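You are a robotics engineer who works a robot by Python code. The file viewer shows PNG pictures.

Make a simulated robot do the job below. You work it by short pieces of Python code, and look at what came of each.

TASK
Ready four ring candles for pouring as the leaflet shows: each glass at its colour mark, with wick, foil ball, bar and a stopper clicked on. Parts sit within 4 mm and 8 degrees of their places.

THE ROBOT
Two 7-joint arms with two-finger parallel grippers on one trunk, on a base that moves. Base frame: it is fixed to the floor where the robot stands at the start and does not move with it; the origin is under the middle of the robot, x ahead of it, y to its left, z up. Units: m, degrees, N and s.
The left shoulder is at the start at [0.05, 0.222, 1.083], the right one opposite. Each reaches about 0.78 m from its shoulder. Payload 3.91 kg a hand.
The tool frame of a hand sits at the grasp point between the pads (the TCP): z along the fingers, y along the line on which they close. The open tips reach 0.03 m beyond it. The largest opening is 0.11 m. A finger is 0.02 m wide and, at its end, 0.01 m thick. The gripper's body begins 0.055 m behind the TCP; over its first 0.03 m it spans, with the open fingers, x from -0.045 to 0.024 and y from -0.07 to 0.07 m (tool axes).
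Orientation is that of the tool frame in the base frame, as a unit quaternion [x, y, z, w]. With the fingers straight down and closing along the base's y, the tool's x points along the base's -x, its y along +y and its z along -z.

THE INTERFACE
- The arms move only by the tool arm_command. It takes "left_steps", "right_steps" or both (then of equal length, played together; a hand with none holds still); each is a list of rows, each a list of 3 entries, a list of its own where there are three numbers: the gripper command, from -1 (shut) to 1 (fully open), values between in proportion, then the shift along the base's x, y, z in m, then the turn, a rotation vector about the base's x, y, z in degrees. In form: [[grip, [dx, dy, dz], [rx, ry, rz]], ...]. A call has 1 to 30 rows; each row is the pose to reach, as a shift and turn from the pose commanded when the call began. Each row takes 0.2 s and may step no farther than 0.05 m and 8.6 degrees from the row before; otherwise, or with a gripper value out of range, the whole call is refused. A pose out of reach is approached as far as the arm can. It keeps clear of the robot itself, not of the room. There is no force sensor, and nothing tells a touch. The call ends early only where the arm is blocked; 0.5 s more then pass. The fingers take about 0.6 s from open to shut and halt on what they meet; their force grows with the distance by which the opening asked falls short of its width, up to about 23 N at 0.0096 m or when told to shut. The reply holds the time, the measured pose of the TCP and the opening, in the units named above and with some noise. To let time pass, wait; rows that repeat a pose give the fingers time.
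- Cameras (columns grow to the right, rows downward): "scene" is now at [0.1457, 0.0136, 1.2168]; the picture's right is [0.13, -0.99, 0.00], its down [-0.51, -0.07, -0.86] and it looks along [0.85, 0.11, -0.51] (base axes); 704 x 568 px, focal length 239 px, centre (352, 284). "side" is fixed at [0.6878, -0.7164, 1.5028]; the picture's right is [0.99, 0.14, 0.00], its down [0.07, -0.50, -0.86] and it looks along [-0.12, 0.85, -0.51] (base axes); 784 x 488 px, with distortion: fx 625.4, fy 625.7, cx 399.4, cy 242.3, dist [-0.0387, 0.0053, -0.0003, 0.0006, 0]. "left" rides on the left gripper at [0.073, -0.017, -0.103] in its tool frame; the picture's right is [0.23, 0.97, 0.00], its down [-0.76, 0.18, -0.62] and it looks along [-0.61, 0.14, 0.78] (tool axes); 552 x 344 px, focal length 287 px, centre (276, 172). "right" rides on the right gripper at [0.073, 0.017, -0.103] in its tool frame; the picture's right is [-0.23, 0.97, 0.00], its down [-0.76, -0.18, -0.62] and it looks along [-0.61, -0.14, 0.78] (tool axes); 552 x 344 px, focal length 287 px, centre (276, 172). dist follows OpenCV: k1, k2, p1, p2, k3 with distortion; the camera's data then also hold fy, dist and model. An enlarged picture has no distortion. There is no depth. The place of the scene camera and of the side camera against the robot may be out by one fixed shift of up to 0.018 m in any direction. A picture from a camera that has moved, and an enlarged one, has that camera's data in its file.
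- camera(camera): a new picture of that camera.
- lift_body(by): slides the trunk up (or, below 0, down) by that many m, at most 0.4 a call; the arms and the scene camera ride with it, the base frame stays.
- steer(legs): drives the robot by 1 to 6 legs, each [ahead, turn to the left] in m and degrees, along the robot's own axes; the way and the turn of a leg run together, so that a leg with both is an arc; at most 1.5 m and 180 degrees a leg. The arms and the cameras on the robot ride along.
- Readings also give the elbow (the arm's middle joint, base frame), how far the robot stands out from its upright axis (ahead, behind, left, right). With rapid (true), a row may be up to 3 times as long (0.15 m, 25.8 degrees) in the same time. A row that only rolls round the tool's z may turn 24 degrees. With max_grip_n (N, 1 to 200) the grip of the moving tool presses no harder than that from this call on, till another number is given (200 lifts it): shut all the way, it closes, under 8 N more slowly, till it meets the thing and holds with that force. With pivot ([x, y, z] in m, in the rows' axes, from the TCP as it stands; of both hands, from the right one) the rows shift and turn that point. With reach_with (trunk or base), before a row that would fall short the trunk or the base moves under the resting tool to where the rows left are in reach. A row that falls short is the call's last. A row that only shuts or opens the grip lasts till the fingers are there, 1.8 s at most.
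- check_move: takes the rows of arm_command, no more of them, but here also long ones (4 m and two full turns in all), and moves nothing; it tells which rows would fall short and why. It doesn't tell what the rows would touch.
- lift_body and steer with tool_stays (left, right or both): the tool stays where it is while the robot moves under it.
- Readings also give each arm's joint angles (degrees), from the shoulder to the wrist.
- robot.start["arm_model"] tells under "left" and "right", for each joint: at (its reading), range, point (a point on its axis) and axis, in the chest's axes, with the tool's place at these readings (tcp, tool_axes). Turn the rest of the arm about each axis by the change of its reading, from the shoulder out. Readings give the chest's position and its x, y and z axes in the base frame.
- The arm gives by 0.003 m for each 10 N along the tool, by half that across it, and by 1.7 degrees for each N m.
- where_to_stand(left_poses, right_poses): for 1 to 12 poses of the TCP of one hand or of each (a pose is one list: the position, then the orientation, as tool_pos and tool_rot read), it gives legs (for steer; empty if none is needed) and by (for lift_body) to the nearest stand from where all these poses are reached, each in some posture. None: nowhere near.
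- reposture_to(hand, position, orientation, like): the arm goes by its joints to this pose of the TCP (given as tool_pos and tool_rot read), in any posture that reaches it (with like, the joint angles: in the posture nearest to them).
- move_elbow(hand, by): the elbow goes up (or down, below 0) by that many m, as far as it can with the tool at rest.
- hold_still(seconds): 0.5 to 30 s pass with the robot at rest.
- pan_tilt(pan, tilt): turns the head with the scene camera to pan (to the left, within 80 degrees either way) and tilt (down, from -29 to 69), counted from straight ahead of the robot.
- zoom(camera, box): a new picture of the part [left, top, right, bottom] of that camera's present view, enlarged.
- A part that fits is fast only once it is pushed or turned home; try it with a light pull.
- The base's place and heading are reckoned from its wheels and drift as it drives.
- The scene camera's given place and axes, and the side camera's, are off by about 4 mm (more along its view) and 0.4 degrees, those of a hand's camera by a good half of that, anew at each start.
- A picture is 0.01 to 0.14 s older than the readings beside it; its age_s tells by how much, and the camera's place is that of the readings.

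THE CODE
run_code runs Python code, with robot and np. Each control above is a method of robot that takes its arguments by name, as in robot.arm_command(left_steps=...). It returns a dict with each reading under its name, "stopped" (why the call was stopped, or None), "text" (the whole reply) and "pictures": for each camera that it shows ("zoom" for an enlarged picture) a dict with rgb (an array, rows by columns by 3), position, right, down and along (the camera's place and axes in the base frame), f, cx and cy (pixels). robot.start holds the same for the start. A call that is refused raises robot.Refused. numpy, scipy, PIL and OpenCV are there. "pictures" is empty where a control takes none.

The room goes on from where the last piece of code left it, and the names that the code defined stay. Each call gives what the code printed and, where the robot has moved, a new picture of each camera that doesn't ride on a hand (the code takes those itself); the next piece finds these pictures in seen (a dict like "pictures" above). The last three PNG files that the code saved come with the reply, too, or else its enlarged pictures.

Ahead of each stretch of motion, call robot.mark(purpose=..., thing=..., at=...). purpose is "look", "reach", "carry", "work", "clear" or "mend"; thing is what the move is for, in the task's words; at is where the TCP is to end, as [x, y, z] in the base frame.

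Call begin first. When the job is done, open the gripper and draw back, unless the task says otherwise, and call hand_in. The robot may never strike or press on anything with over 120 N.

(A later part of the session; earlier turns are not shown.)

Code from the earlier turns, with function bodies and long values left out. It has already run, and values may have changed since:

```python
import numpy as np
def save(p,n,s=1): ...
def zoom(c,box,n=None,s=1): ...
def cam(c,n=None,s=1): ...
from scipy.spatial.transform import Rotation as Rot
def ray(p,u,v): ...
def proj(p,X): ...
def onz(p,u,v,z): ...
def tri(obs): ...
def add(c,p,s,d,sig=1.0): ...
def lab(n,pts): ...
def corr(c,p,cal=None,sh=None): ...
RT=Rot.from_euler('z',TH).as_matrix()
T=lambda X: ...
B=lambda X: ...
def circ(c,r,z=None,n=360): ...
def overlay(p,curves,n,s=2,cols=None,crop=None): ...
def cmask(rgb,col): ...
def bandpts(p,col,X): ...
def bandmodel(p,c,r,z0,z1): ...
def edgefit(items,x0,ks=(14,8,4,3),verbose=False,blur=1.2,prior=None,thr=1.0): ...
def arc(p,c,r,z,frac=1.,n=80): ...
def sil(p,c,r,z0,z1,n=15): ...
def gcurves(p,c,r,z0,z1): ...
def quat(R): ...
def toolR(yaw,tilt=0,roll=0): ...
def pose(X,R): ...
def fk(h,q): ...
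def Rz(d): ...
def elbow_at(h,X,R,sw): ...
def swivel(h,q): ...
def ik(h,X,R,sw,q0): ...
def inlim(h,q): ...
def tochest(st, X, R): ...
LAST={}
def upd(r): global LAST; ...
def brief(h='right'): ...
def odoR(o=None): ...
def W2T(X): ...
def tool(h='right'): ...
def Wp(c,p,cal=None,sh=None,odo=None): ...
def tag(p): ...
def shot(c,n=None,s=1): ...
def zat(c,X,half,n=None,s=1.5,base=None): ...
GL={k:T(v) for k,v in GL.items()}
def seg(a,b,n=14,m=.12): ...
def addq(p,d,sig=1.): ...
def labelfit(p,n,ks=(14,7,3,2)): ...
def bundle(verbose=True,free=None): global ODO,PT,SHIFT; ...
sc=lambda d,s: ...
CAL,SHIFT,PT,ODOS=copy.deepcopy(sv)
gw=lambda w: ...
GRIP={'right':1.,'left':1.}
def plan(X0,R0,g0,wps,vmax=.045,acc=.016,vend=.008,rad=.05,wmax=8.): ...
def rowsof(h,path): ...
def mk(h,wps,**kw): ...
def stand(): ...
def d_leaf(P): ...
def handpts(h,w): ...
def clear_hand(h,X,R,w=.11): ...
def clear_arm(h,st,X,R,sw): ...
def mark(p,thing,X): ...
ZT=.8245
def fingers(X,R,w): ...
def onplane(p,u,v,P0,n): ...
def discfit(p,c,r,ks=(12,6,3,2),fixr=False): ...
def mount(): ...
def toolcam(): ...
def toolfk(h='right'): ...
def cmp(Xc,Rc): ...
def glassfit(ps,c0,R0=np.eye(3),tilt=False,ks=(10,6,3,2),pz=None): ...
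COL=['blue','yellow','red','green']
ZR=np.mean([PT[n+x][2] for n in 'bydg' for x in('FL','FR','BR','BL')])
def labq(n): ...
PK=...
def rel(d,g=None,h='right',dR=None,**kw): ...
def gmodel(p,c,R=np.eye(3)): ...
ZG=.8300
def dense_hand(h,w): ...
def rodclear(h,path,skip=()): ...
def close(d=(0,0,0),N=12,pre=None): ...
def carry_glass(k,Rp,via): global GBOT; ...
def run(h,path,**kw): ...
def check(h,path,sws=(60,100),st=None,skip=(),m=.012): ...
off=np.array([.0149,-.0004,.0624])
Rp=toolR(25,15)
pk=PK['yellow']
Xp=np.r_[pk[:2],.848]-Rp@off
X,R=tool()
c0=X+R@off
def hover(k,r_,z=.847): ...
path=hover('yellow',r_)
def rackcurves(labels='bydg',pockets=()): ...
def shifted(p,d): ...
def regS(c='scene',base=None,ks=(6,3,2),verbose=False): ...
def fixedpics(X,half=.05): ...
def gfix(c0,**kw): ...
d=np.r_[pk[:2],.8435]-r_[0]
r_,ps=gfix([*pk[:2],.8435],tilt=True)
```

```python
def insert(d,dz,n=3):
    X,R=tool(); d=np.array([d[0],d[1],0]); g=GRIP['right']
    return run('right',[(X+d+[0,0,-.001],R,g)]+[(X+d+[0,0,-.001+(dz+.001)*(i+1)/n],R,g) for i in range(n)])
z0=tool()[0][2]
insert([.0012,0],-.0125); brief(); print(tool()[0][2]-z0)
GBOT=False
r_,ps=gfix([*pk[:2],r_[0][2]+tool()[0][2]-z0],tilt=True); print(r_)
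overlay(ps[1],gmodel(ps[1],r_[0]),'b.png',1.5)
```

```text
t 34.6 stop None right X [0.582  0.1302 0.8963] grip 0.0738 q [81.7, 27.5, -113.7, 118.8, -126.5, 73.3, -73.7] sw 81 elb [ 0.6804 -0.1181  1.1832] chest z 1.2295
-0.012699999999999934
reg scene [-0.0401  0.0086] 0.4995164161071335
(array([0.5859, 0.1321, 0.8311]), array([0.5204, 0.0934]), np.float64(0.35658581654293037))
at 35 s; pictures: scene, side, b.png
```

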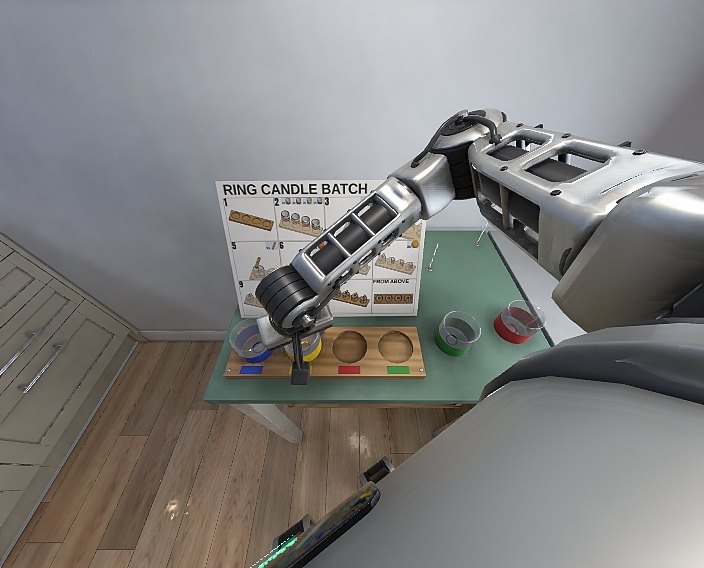

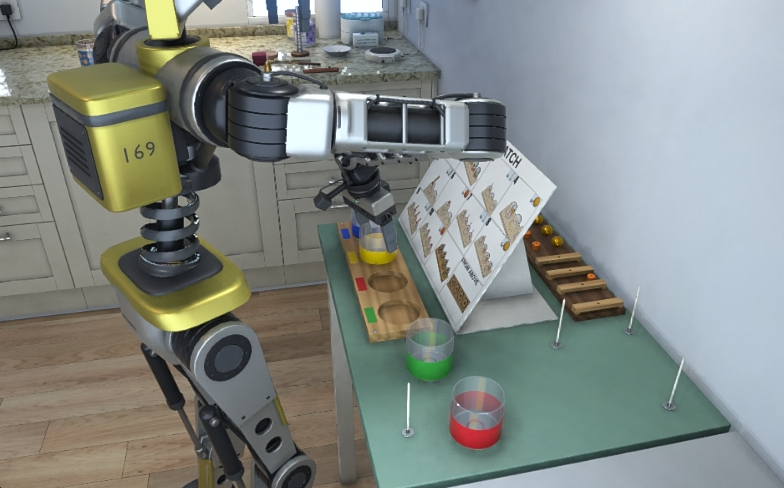

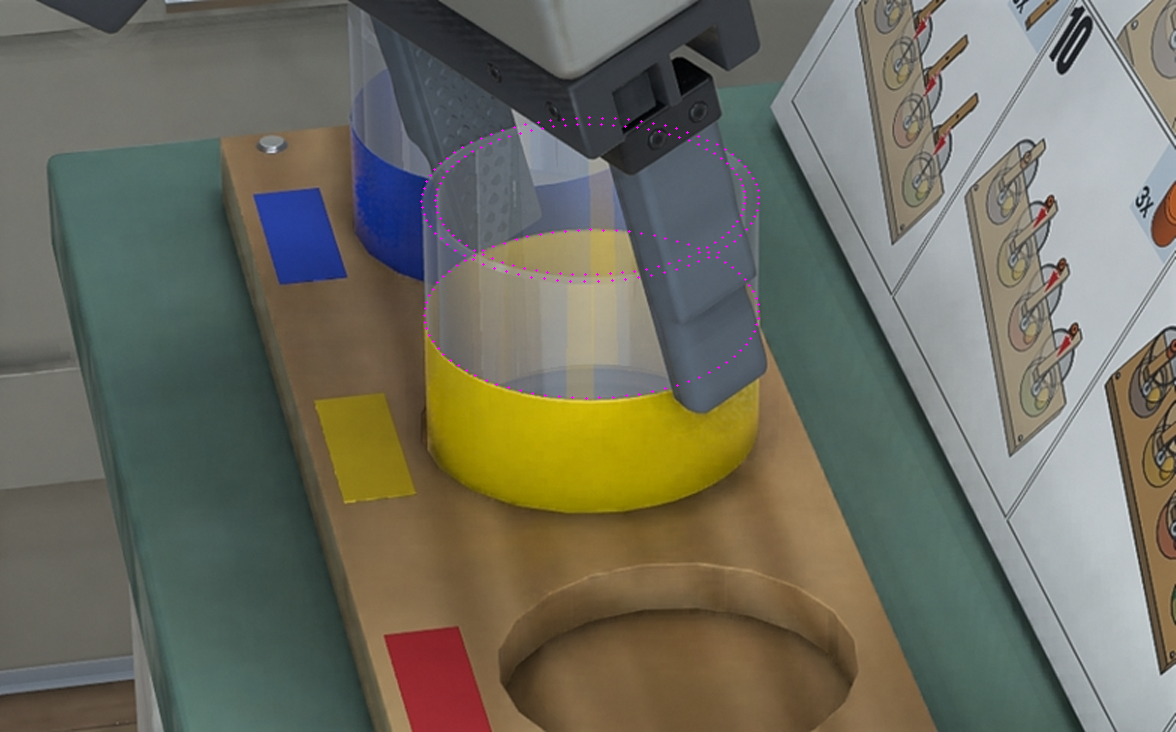

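```python
def release(thing,w,n=1):
    X,R=tool(); mark('clear',thing,X+[0,0,.06]); return run('right',[(X,R,gw(w))]*n)
release('yellow glass',.085)
g=GL['red']; Rg=toolR(-20); gp=np.array([g[0],g[1]-.0015,.888]); X,R=tool()
path=mk('right',[(X+[0,0,.06],R,gw(.085),.03),([.635,-.05,.985],toolR(0,2),None,.1),(gp+[0,0,.08],Rg,gw(.094),.04),(gp,Rg,gw(.094))])
if check('right',path):
    mark('reach','red glass',gp)
    if run('right',path):
        GBOT=True; gh=glassfit([zat('right',g+[0,0,.04],.06,'a.png',2)],np.r_[g[:2],ZT])[0]; Xc,Rc=toolcam(); print('in tool',(gh-Xc)@Rc)
brief()
GBOT=False; print(gfix([*PK['yellow'][:2],ZG],tilt=True)[0])
```

```text
rows 16 hand leaf 0.064 wall 0.320 | sw60 leaf 0.157 wall 0.277 | sw100 leaf 0.077 wall 0.281 | {'w1': 0.063, 'w2': 0.161, 'w3': 0.286, 'w4': 0.239} | every row is in reach
in tool [ 0.0025 -0.0003  0.0626]
t 38.9 stop None right X [ 0.6338 -0.3394  0.8868] grip 0.0938 q [95.7, 121.0, -125.4, 115.3, -107.2, 64.2, -130.8] sw 74 elb [ 0.4017 -0.4455  1.2068] chest z 1.2339
reg scene [ 0.0536 -0.0596] 0.2889173831426975
(array([0.5859, 0.1326, 0.83  ]), array([-0.0532,  0.0456]), np.float64(0.2590048124887373))
at 39 s; pictures: scene, side, a.png
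```

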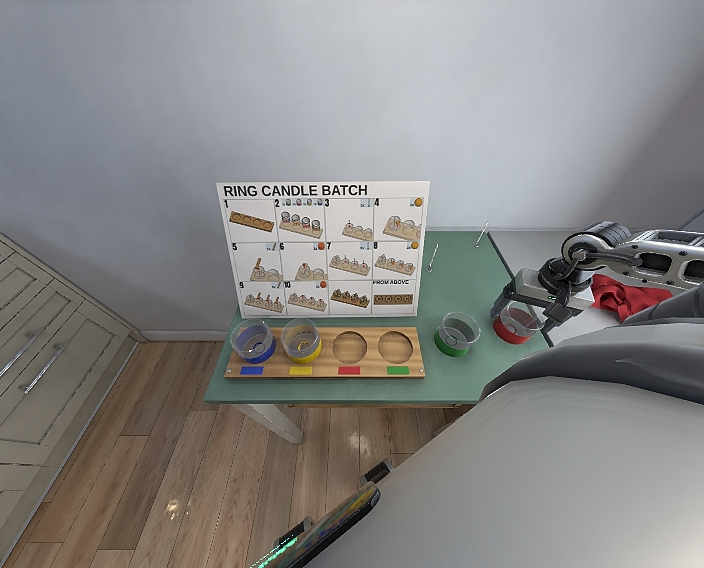

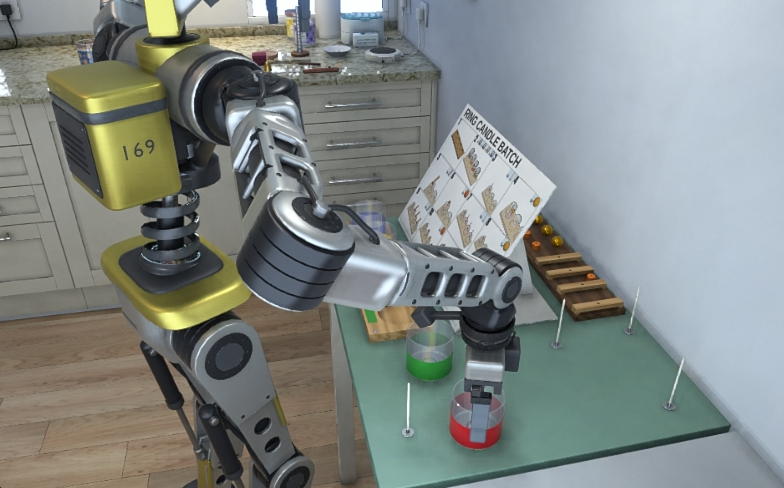

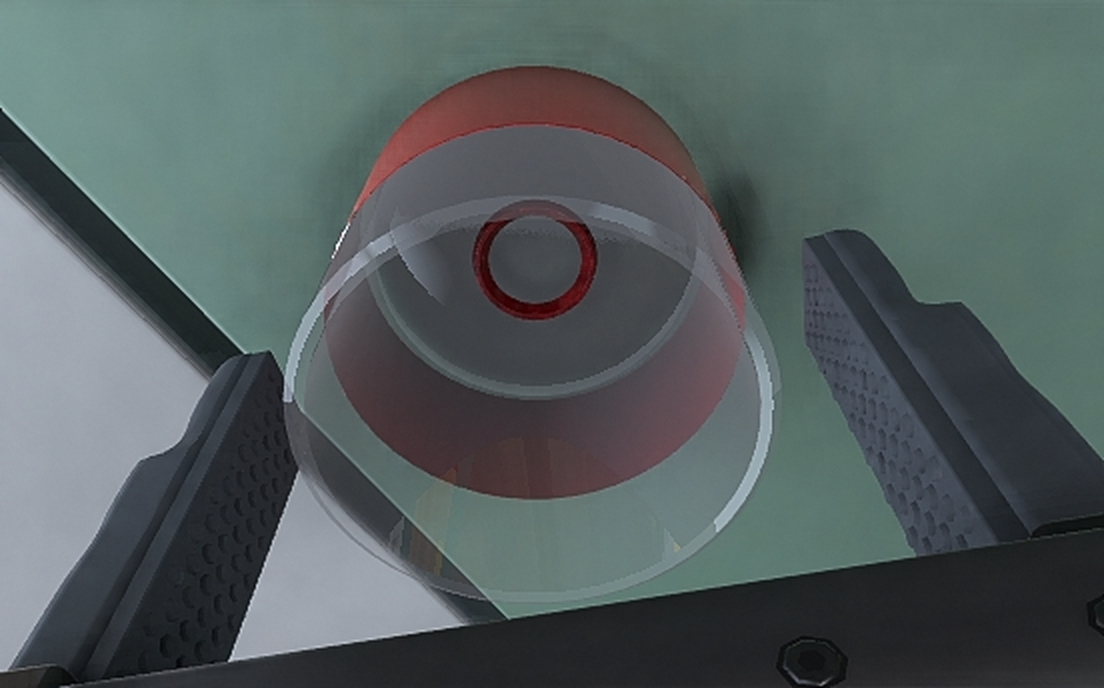

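```python
HB=np.array([.002,.0005,0])  # fixed cameras' place minus the hand's reading, at the rack
def carry_glass(k,Rp,up,via,down):
    global GBOT
    X,R=tool(); c0=np.r_[GL[k][:2],ZT]; GBOT=True
    gh=glassfit([zat('right',c0+[0,0,.04],.06)],c0,ks=(14,8,4,2))[0]; Xc,Rc=toolcam(); off=(gh-Xc)@Rc; print('glass in tool',off)
    pk=PK[k]; Xp=np.r_[pk[:2],.8465]-Rp@off-HB
    path=mk('right',[(X+[0,0,up],R,None,.035)]+via+[(Xp+[0,0,down],Rp,None,.035),(Xp,Rp,None)],vend=.005)
    if not check('right',path): return
    mark('carry',k+' glass',Xp-[0,0,.016])
    if not run('right',path): return
    brief()
    r_,ps=gfix([*pk[:2],.8465],tilt=True,ks=(16,10,6,3,2)); print(r_,'to go',(np.r_[pk[:2],ZG]-r_[0])*1000)
    overlay(ps[0],gmodel(ps[0],r_[0]),'a.png',1.5);overlay(ps[1],gmodel(ps[1],r_[0]),'b.png',1.5)
    return r_
close(N=12); brief()
r_=carry_glass('red',toolR(25),.095,[([.63,-.15,.99],None,None,.08)],.075)
```

```text
t 40.1 stop None right X [ 0.6338 -0.3395  0.8868] grip 0.0741 q [95.6, 121.0, -125.4, 115.3, -107.2, 64.2, -130.8] sw 74 elb [ 0.4017 -0.4455  1.2068] chest z 1.2339
glass in tool [ 0.0025 -0.0002  0.0627]
rows 15 hand leaf 0.073 wall 0.320 | sw60 leaf 0.154 wall 0.270 | sw100 leaf 0.125 wall 0.295 | {'w1': 0.076, 'w2': 0.165, 'w3': 0.287, 'w4': 0.24} | every row is in reach
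t 43.6 stop None right X [0.5809 0.0381 0.9105] grip 0.0741 q [82.5, 46.6, -111.7, 126.4, -111.3, 71.5, -91.1] sw 81 elb [ 0.6782 -0.217   1.2001] chest z 1.2338
reg scene [-0.0677 -0.0121] 0.254830185439883
(array([0.5824, 0.0392, 0.8471]), array([0.5116, 0.1035]), np.float64(0.25308198802333715)) to go [  2.4411  -4.113  -17.1308]
at 44 s; pictures: scene, side, a.png, b.png
```

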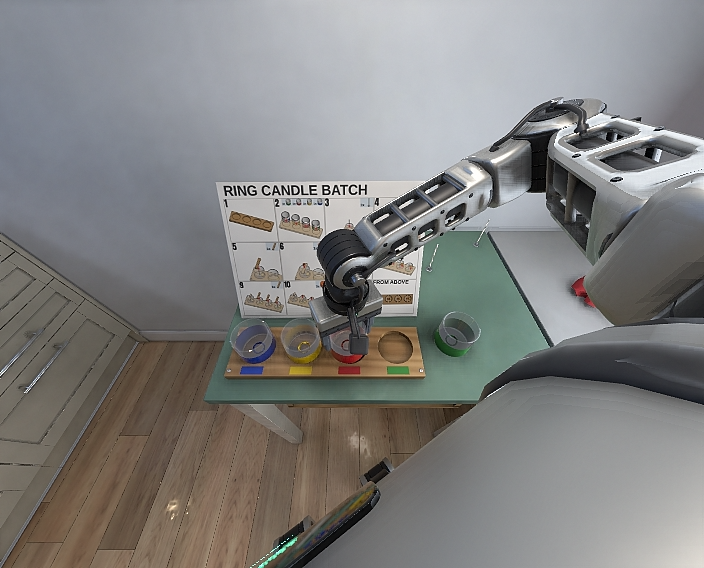

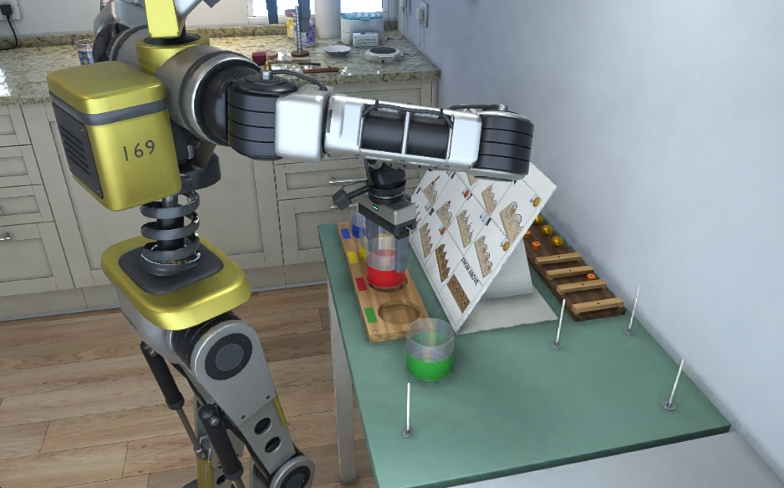

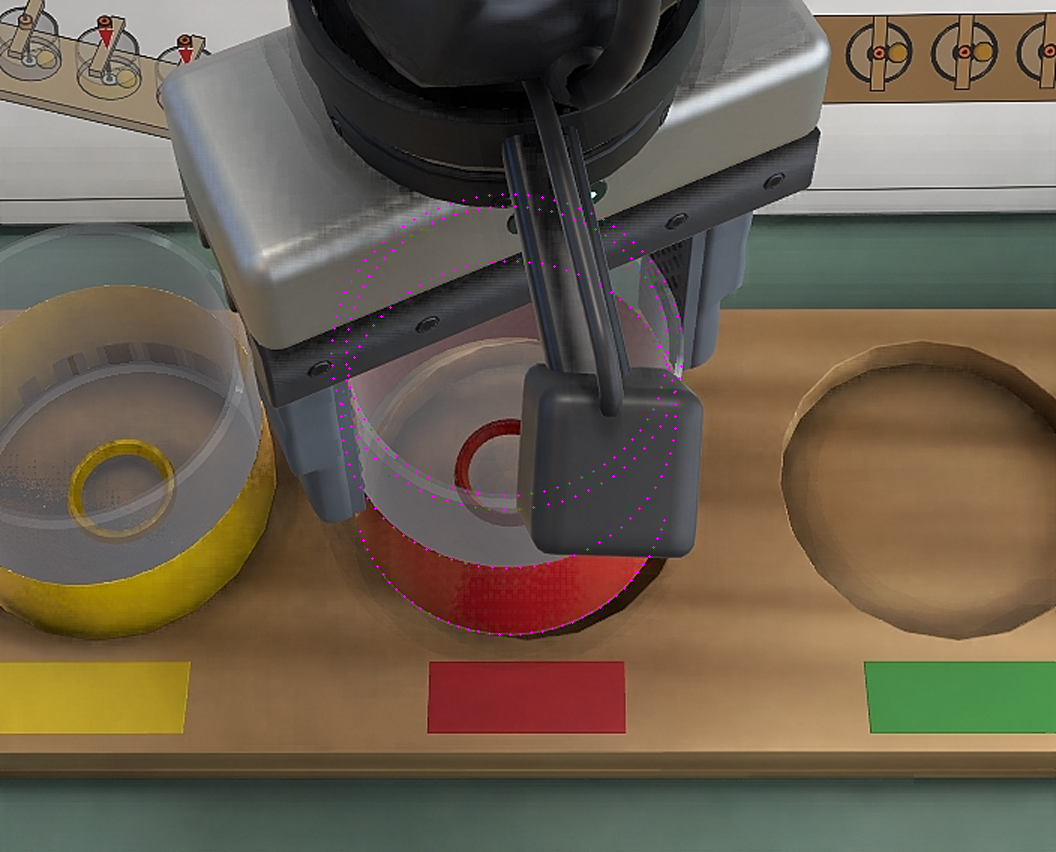

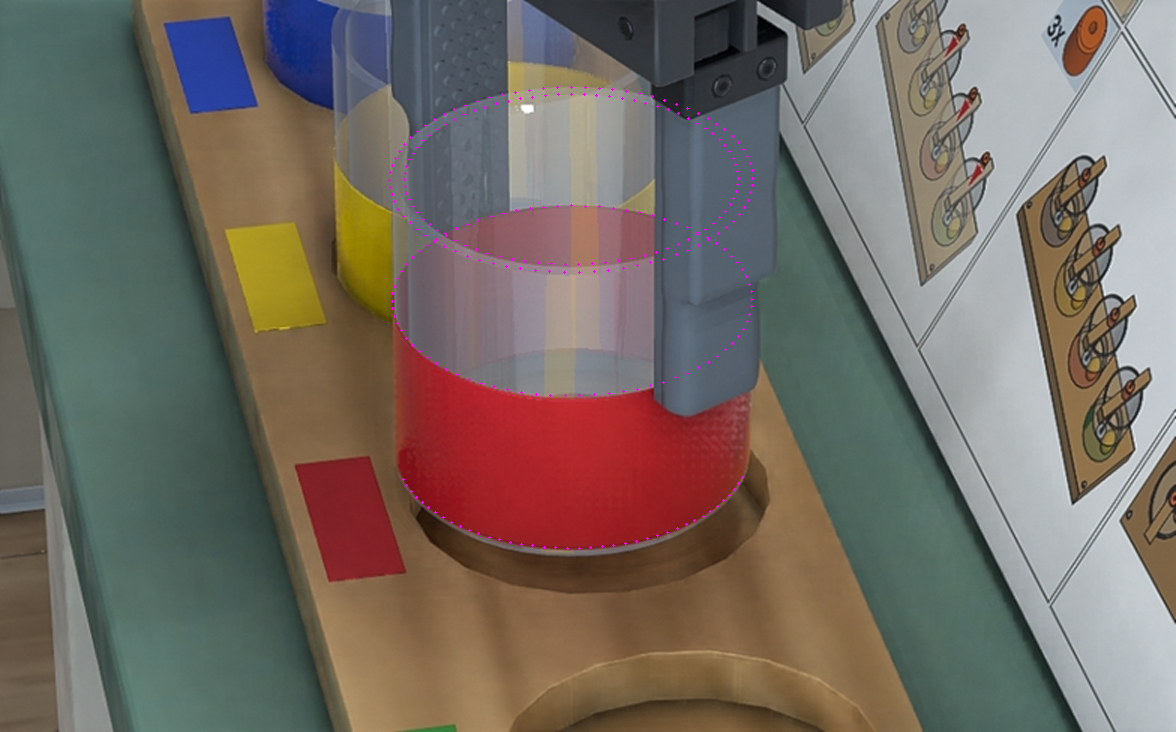

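```python
ACC={}
def cmd_reset(h='right'):
    ACC[h]={'X':np.array(LAST[h+'_tool_pos']),'R':Rot.from_quat(LAST[h+'_tool_rot']),'e':[np.zeros(6)]}
def cmd_raw(h):
    a=ACC[h];e=np.median(a['e'][-14:],axis=0); return a['X']+e[:3],Rot.from_rotvec(e[3:])*a['R']
def cmd(h='right'):
    X,R=cmd_raw(h); return W2T(X),RT.T@odoR()@R.as_matrix()
def rowsof(h,path):
    X0,R0=cmd(h); M=odoR().T@RT
    return [[g,[float(a) for a in M@(X-X0)],[float(a) for a in M@Rot.from_matrix(R@R0.T).as_rotvec(degrees=True)]] for X,R,g in path]
def run(h,path,free=True,**kw):
    while path:
        n=len(path) if len(path)<=30 else min(30,(len(path)+1)//2); rows=rowsof(h,path[:n])
        r=upd(robot.arm_command(**{h+'_steps':rows},**kw)); GRIP[h]=path[n-1][2]
        a=ACC[h]; a['X']=a['X']+rows[-1][1]; a['R']=Rot.from_rotvec(rows[-1][2],degrees=True)*a['R']
        e=np.linalg.norm(tool(h)[0]-path[n-1][0])
        if r['stopped'] or e>.014: print('STOPPED/short',r['stopped'],e,r['text'][:250]); cmd_reset(h); return False
        if free and np.linalg.norm(rows[-1][1])>.003: a['e'].append(np.r_[np.array(r[h+'_tool_pos'])-a['X'],(Rot.from_quat(r[h+'_tool_rot'])*a['R'].inv()).as_rotvec()])
        path=path[n:]
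    return True
def mk(h,wps,**kw): return plan(*cmd(h),GRIP[h],wps,**kw)
def rel(d,g=None,h='right',dR=None,**kw):
    X,R=cmd(h); return plan(X,R,GRIP[h],[(X+np.array(d),R if dR is None else dR@R,g)],**kw)
def close(d=(0,0,0),N=12,pre=None):
    X,R=cmd(); X=X+np.array(d); p=([(X,R,pre)] if pre is not None else [])+[(X,R,-1.)]
    return run('right',p,max_grip_n=N)
def release(thing,w,n=1):
    X,R=cmd(); mark('clear',thing,X+[0,0,.06]); return run('right',[(X,R,gw(w))]*n)
def insert(d,dz,n=3):
    X,R=cmd(); d=np.array([d[0],d[1],0]); g=GRIP['right']
    return run('right',[(X+d+[0,0,-.001],R,g)]+[(X+d+[0,0,-.001+(dz+.001)*(i+1)/n],R,g) for i in range(n)],free=False)
cmd_reset()
def seat(k,r_):
    global GBOT
    pk=PK[k]; d=np.r_[pk[:2],.8435]-r_[0]
    if np.linalg.norm(d[:2])>.0012:
        run('right',rel(d,vmax=.005,vend=.003,acc=.005)); GBOT=True
        r_,ps=gfix([*pk[:2],.8435],tilt=True); d=np.r_[pk[:2],ZG]-r_[0]; print(r_,'to go',d*1000)
        if np.linalg.norm(d[:2])>.0025: return
    d=np.r_[pk[:2],ZG+.0008]-r_[0]; z0=tool()[0][2]
    insert(d*.8,d[2]); brief(); print('sank',tool()[0][2]-z0)
    GBOT=False; r_,ps=gfix([*pk[:2],r_[0][2]+tool()[0][2]-z0],tilt=True); print(r_)
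    overlay(ps[1],gmodel(ps[1],r_[0]),'b.png',1.5)
seat('red',r_)
```

```text
reg scene [-0.013 -0.045] 0.48822621550228396
(array([0.5856, 0.0352, 0.8425]), array([0.5395, 0.3557]), np.float64(0.277906633396635)) to go [ -0.7538  -0.0795 -12.5171]
t 45.4 stop None right X [0.5861 0.0329 0.894 ] grip 0.0741 q [80.6, 47.1, -112.8, 124.8, -113.6, 69.8, -92.0] sw 81 elb [ 0.6732 -0.2211  1.1875] chest z 1.2338
sank -0.0121
reg scene [-0.0482 -0.0001] 0.26868898936831964
(array([0.5862, 0.0346, 0.8316]), array([ 0.3925, -0.0165]), np.float64(0.2504293195730435))
at 45 s; pictures: scene, side, b.png
```

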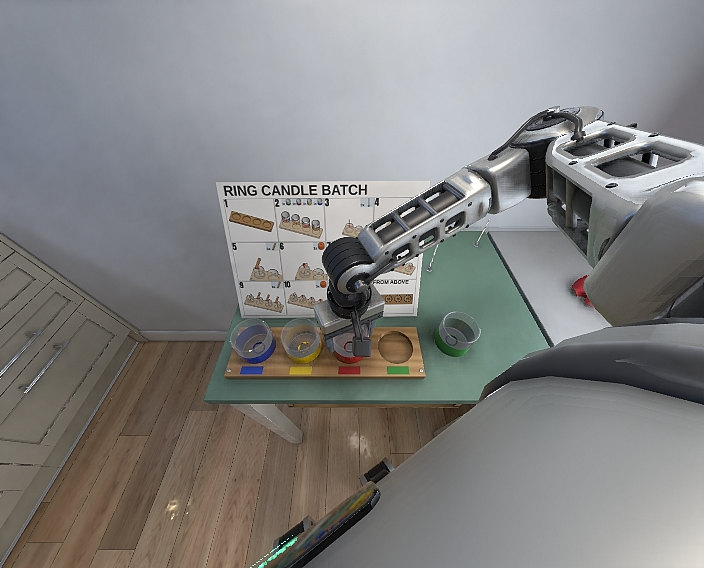

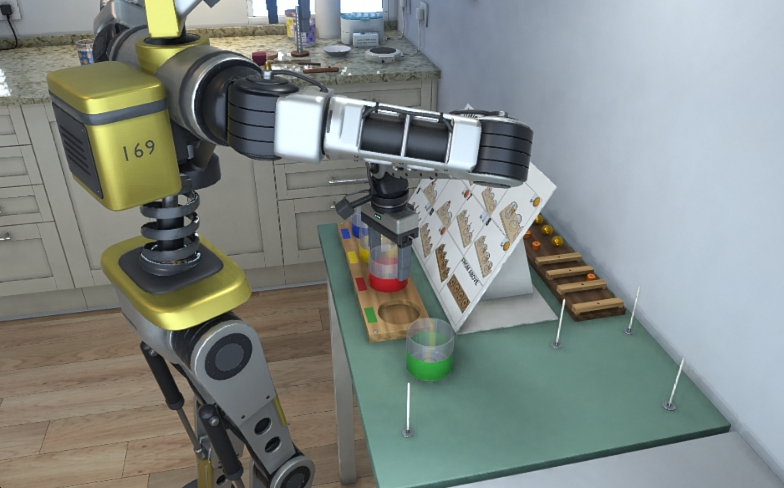

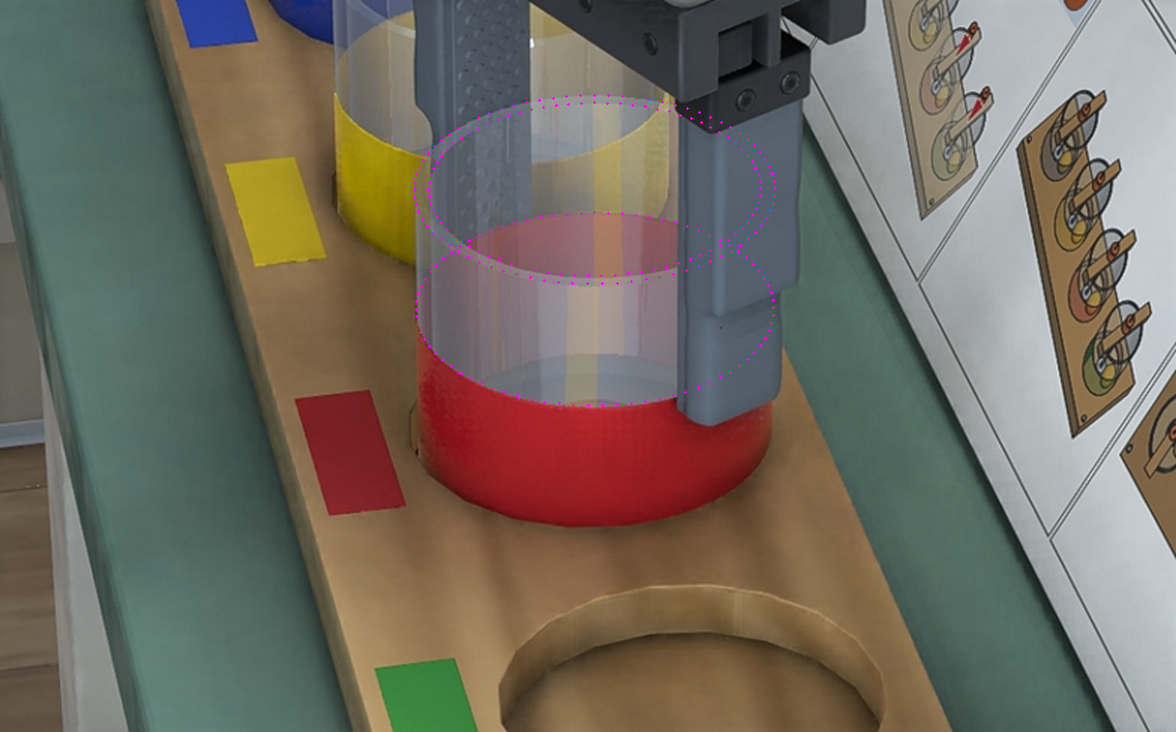

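```python
release('red glass',.085)
g=GL['green']; Rg=toolR(0); gp=np.array([g[0]-.0005,g[1]-.003,.888]); X,R=cmd()
path=mk('right',[(X+[0,0,.06],R,gw(.085),.025),(gp+[0,0,.065],Rg,gw(.094),.03),(gp,Rg,gw(.094))])
if check('right',path):
    mark('reach','green glass',gp)
    if run('right',path):
        GBOT=True; gh=glassfit([zat('right',g+[0,0,.04],.06,'a.png',2)],np.r_[g[:2],ZT],ks=(14,8,4,2))[0]; Xc,Rc=toolcam(); o=(gh-Xc)@Rc; print('in tool',o)
        brief()
        if abs(o[1])<.003 and abs(o[0])<.005:
            close(Rc@[0,o[1],0],N=12); brief()
            r_=carry_glass('green',toolR(25),.05,[],.045)
```

```text
rows 10 hand leaf 0.059 wall 0.364 | sw60 leaf 0.146 wall 0.270 | sw100 leaf 0.127 wall 0.300 | {'w1': 0.071, 'w2': 0.177, 'w3': 0.315, 'w4': 0.294} | every row is in reach
in tool [0.0021 0.0002 0.0639]
t 48.6 stop None right X [ 0.6053 -0.1939  0.8878] grip 0.0939 q [81.4, 99.7, -121.0, 133.2, -118.0, 61.3, -109.5] sw 69 elb [ 0.5047 -0.4197  1.224 ] chest z 1.2315
t 50.2 stop None right X [ 0.6052 -0.193   0.8876] grip 0.0724 q [81.4, 99.4, -120.8, 133.1, -117.9, 61.5, -109.3] sw 69 elb [ 0.5091 -0.4204  1.2255] chest z 1.2315
glass in tool [ 0.0032 -0.0004  0.064 ]
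rows 8 hand leaf 0.074 wall 0.362 | sw60 leaf 0.152 wall 0.301 | sw100 leaf 0.152 wall 0.367 | {'w1': 0.079, 'w2': 0.179, 'w3': 0.316, 'w4': 0.295} | every row is in reach
t 52.3 stop None right X [ 0.5858 -0.0621  0.9092] grip 0.0724 q [84.1, 69.1, -118.1, 136.6, -117.0, 69.6, -101.7] sw 77 elb [ 0.63   -0.3248  1.2056] chest z 1.2304
reg scene [-0.0937 -0.0294] 0.24206006961623527
(array([ 0.5841, -0.0617,  0.8443]), array([-0.3176,  0.2177]), np.float64(0.34496156533194194)) to go [  0.5911  -0.6415 -14.2703]
at 52 s; pictures: scene, side, a.png, b.png
```

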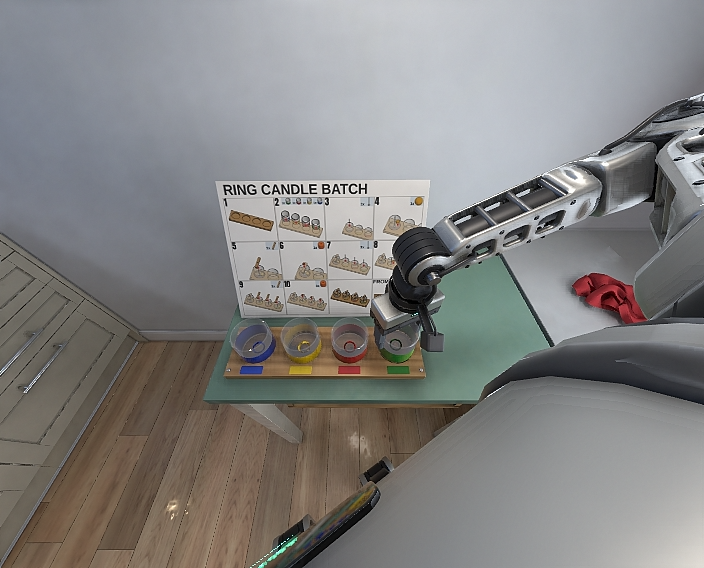

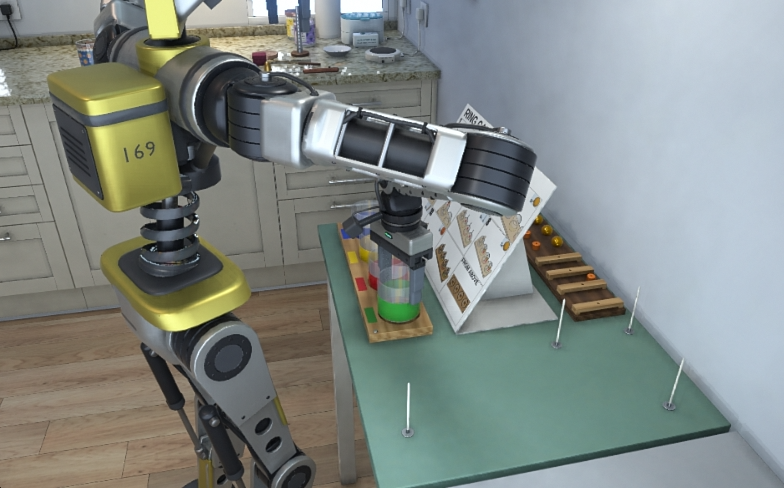

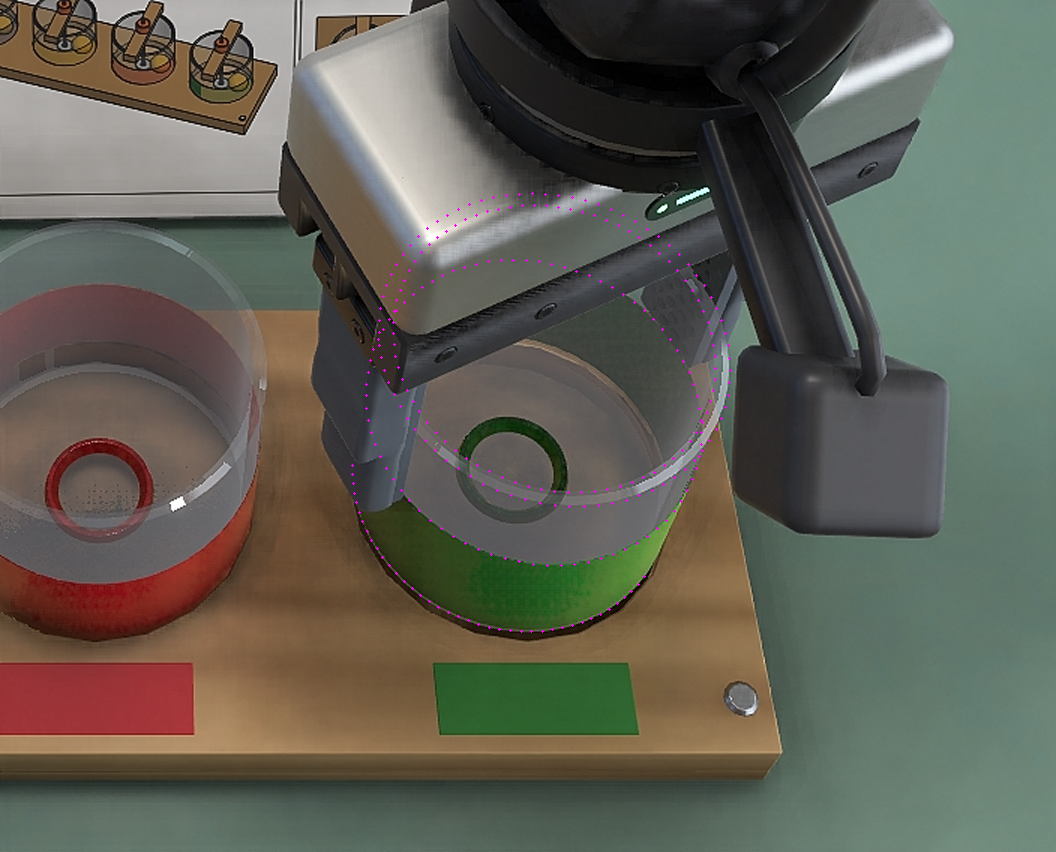

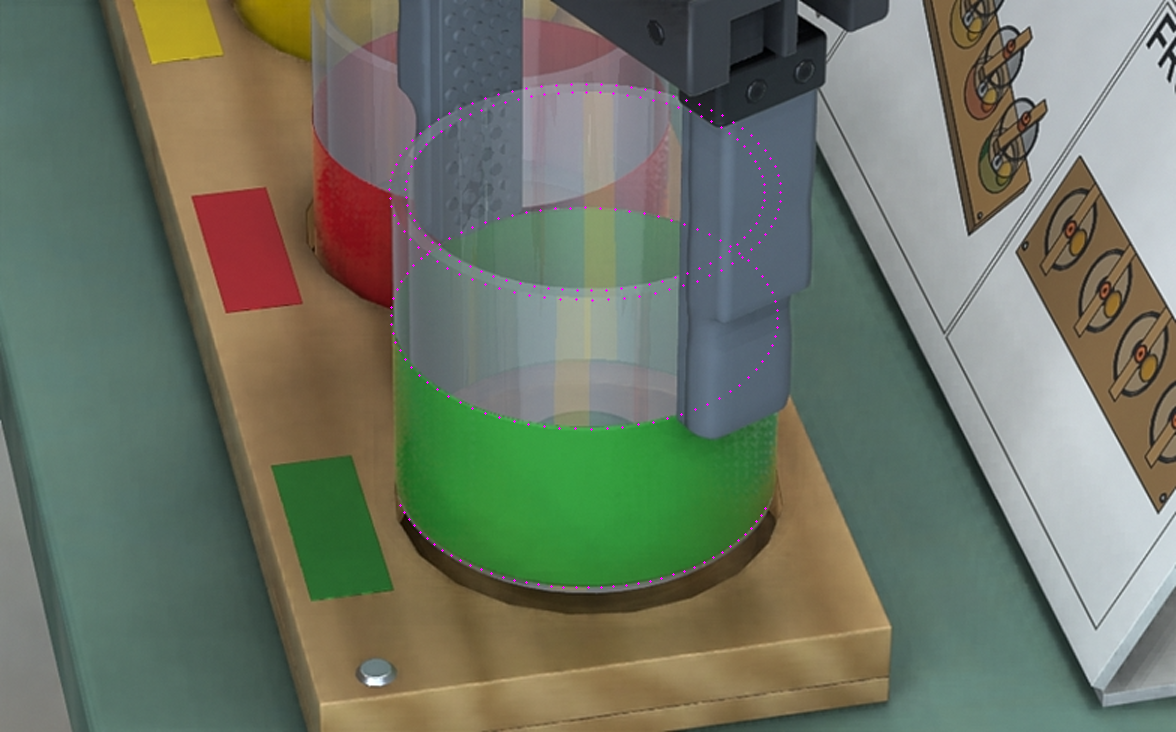

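```python
seat('green',r_)
pw=zat('side',(PT['w1']+PT['w1t'])/2,.05,'a.png',1.5)
for k in('w1','w2','w3','w4'): print(k,PT[k],PT[k+'t'])
```

```text
t 53.4 stop None right X [ 0.5858 -0.0616  0.8964] grip 0.0724 q [82.3, 68.3, -118.7, 135.3, -118.9, 68.2, -101.3] sw 76 elb [ 0.6302 -0.3177  1.2056] chest z 1.2304
sank -0.012799999999999923
reg scene [-0.0277 -0.0147] 0.4991817294439035
(array([ 0.5848, -0.0619,  0.8333]), array([-0.308 , -0.1389]), np.float64(0.2783089070269419))
w1 [ 0.5394 -0.3196  0.8251] [ 0.5396 -0.32    0.9186]
w2 [ 0.8262 -0.1873  0.8249] [ 0.8258 -0.1875  0.9182]
w3 [ 0.965 -0.18   0.825] [ 0.9647 -0.1804  0.9175]
w4 [ 0.9292 -0.355   0.8251] [ 0.9292 -0.3549  0.9179]
at 53 s; pictures: scene, side, b.png, a.png
```

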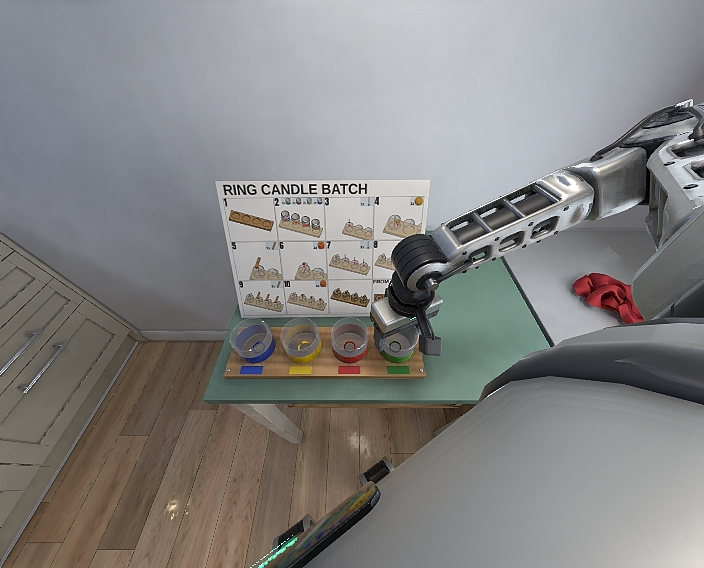

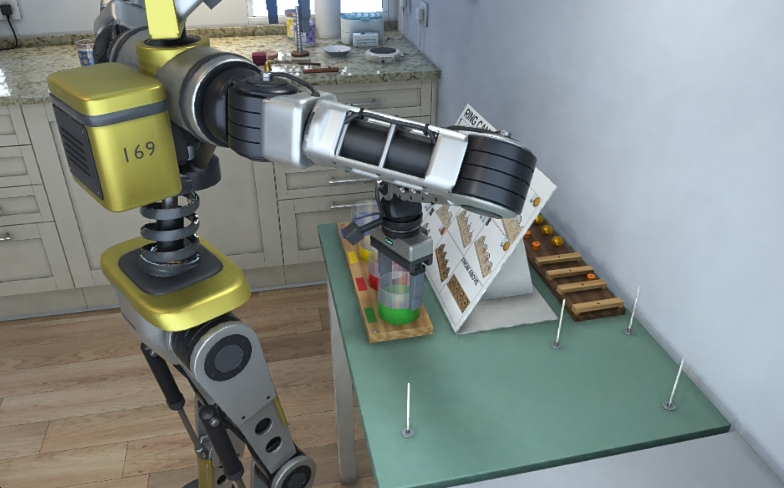

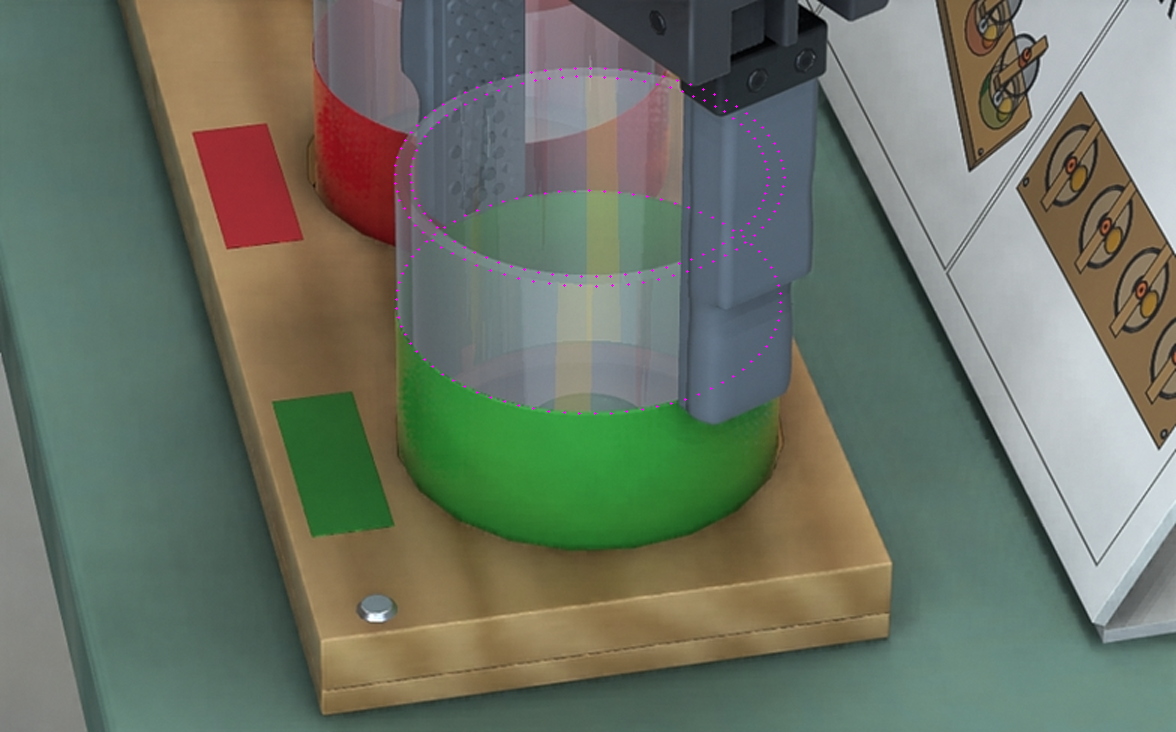

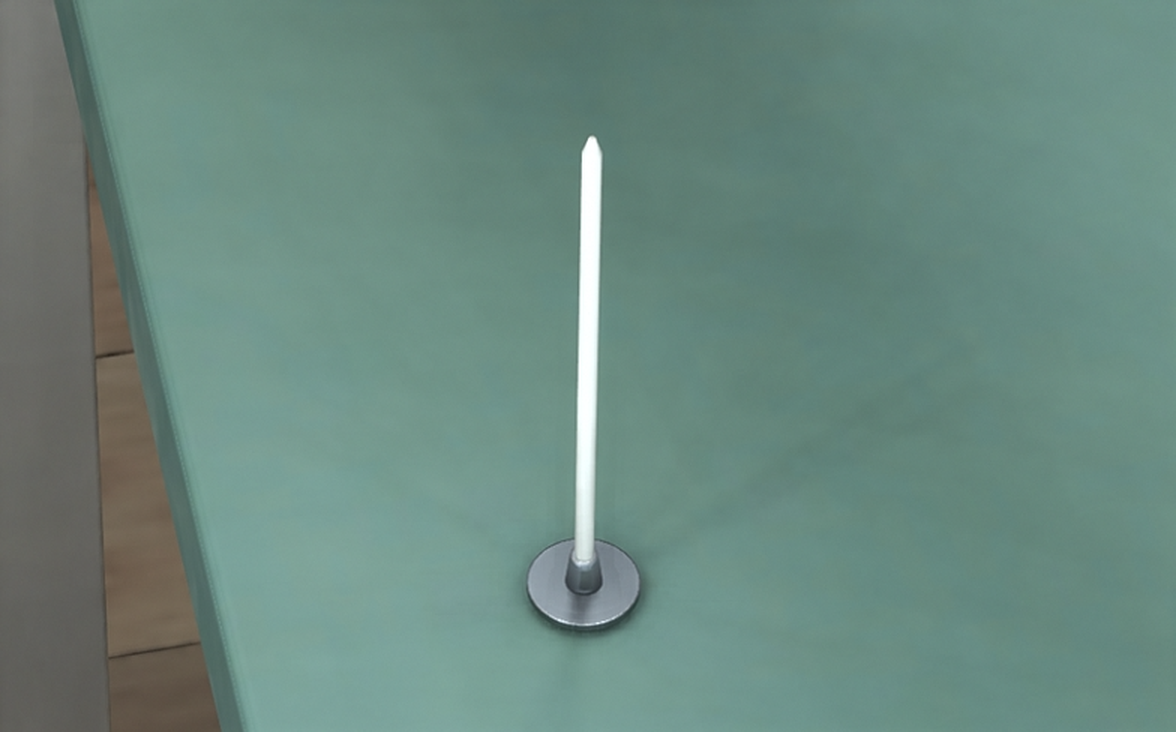

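```python
release('green glass',.085)
wk=PT['w1']; Rg=toolR(-30); gp=np.array([wk[0]-.0005,wk[1]-.003,.914]); X,R=cmd()
path=mk('right',[(X+[0,0,.055],R,gw(.085),.02),([.59,-.2,.985],None,gw(.06),.08),(gp+[0,0,.06],Rg,gw(.03),.025),(gp,Rg,gw(.03))],vend=.006)
if check('right',path,skip=('w1',)):
    mark('reach','wick',gp)
    if run('right',path):
        p=zat('right',wk+[0,0,.05],.05,'a.png',2); cc,r_,e=discfit(p,wk,.009,ks=(20,10,5,3)); Xc,Rc=toolcam(); print(cc-wk,r_,e,'in tool',(cc-Xc)@Rc)
        zat('side',wk+[0,0,.06],.06,'b.png',1.5)
brief()
GBOT=False
for k in COL:
    r_=gfix([*PK[k][:2],ZG],tilt=True)[0]; print(k,r_); GL[k]=r_[0]
```

```text
rows 12 hand leaf 0.067 wall 0.364 | sw60 leaf 0.160 wall 0.302 | sw100 leaf 0.160 wall 0.368 | {'w2': 0.193, 'w3': 0.32, 'w4': 0.326} | right hand would fall short: row 4, 5, 6, 7, 8, 9, 10 (row 4: joint 4 at its end (1 is at the shoulder); short by 0.025 m and 5.0 degrees; another posture of the arm reaches the last pose; with reach_with the robot looks for a place from which the rows are in reach)
t 54.0 stop None right X [ 0.5858 -0.0614  0.8963] grip 0.0854 q [82.3, 68.3, -118.7, 135.2, -118.9, 68.1, -101.6] sw 76 elb [ 0.6302 -0.3177  1.2056] chest z 1.2304
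reg scene [-0.1042 -0.057 ] 0.2618380671841743
blue (array([0.5851, 0.2298, 0.8301]), array([0.0739, 0.1269]), np.float64(0.3783405854818078))
reg scene [-0.0874 -0.061 ] 0.4873063827291135
yellow (array([0.5861, 0.1327, 0.83  ]), array([ 0.0868, -0.1111]), np.float64(0.2749797552459852))
reg scene [-0.0852 -0.0561] 0.4918991113147674
red (array([0.5861, 0.0347, 0.8301]), array([-0.0157, -0.0061]), np.float64(0.23789868688601862))
reg scene [-0.0921 -0.057 ] 0.4942895218358366
green (array([ 0.5852, -0.0626,  0.8301]), array([ 0.0486, -0.0581]), np.float64(0.25691690397176975))
at 54 s; pictures: scene, side, 340_zoom.png, 341_zoom.png, 343_zoom.png
```

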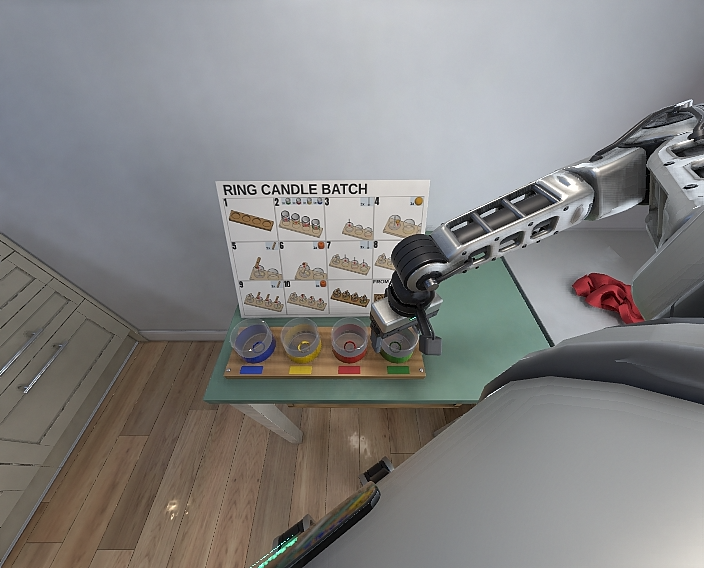

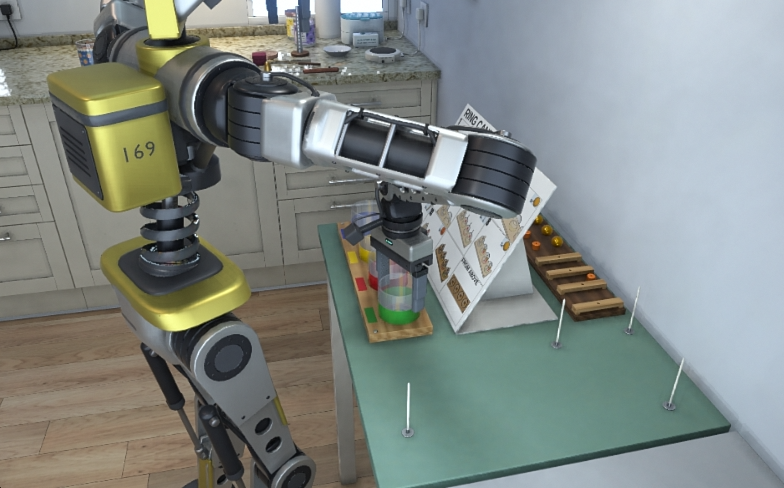

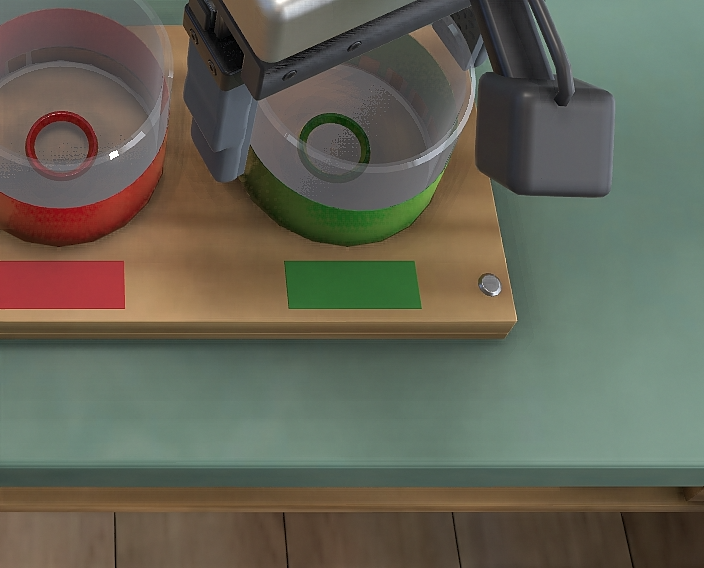

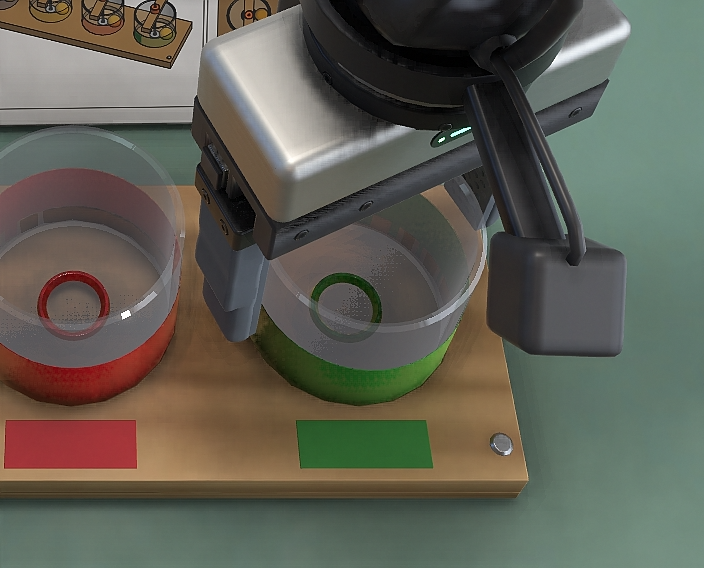

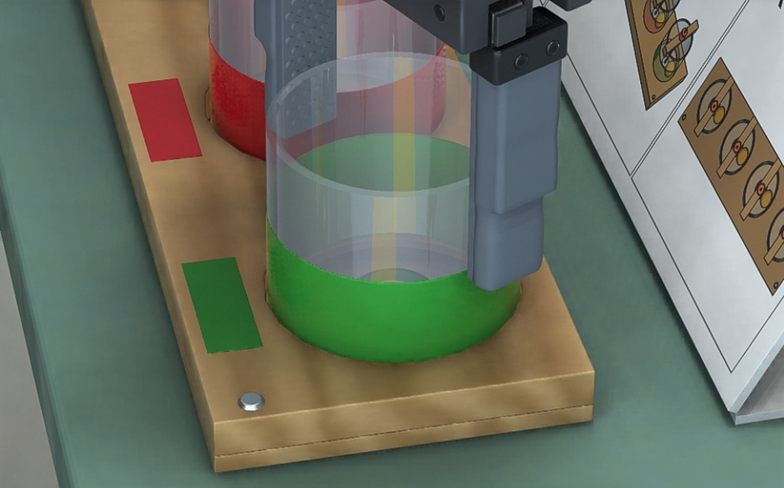

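```python
path=mk('right',[(X+[0,0,.05],R,gw(.085),.02),([.62,-.16,.96],None,gw(.07),.05),([.60,-.28,.975],None,gw(.045),.05),(gp+[0,0,.055],Rg,gw(.03),.02),(gp,Rg,gw(.03))],vend=.006)
if check('right',path,skip=('w1',)):
    mark('reach','wick',gp)
    if run('right',path):
        p=zat('right',wk+[0,0,.05],.05,'a.png',2); cc,r_,e=discfit(p,wk,.009,ks=(20,10,5,3)); Xc,Rc=toolcam(); print(cc-wk,r_,e,'in tool',(cc-Xc)@Rc)
        zat('side',wk+[0,0,.06],.06,'b.png',1.5)
brief()
```

```text
rows 12 hand leaf 0.067 wall 0.353 | sw60 leaf 0.160 wall 0.302 | sw100 leaf 0.160 wall 0.362 | {'w2': 0.183, 'w3': 0.311, 'w4': 0.303} | every row is in reach
[-0.0015 -0.0015  0.    ] 0.009015931199453946 0.22624272086853575 in tool [ 0.0018 -0.0009  0.0875]
t 56.9 stop None right X [ 0.5389 -0.3226  0.9126] grip 0.0305 q [77.7, 134.2, -119.5, 134.1, -112.3, 57.4, -115.7] sw 63 elb [ 0.337  -0.4408  1.2633] chest z 1.2348
at 57 s; pictures: scene, side, a.png, b.png
```

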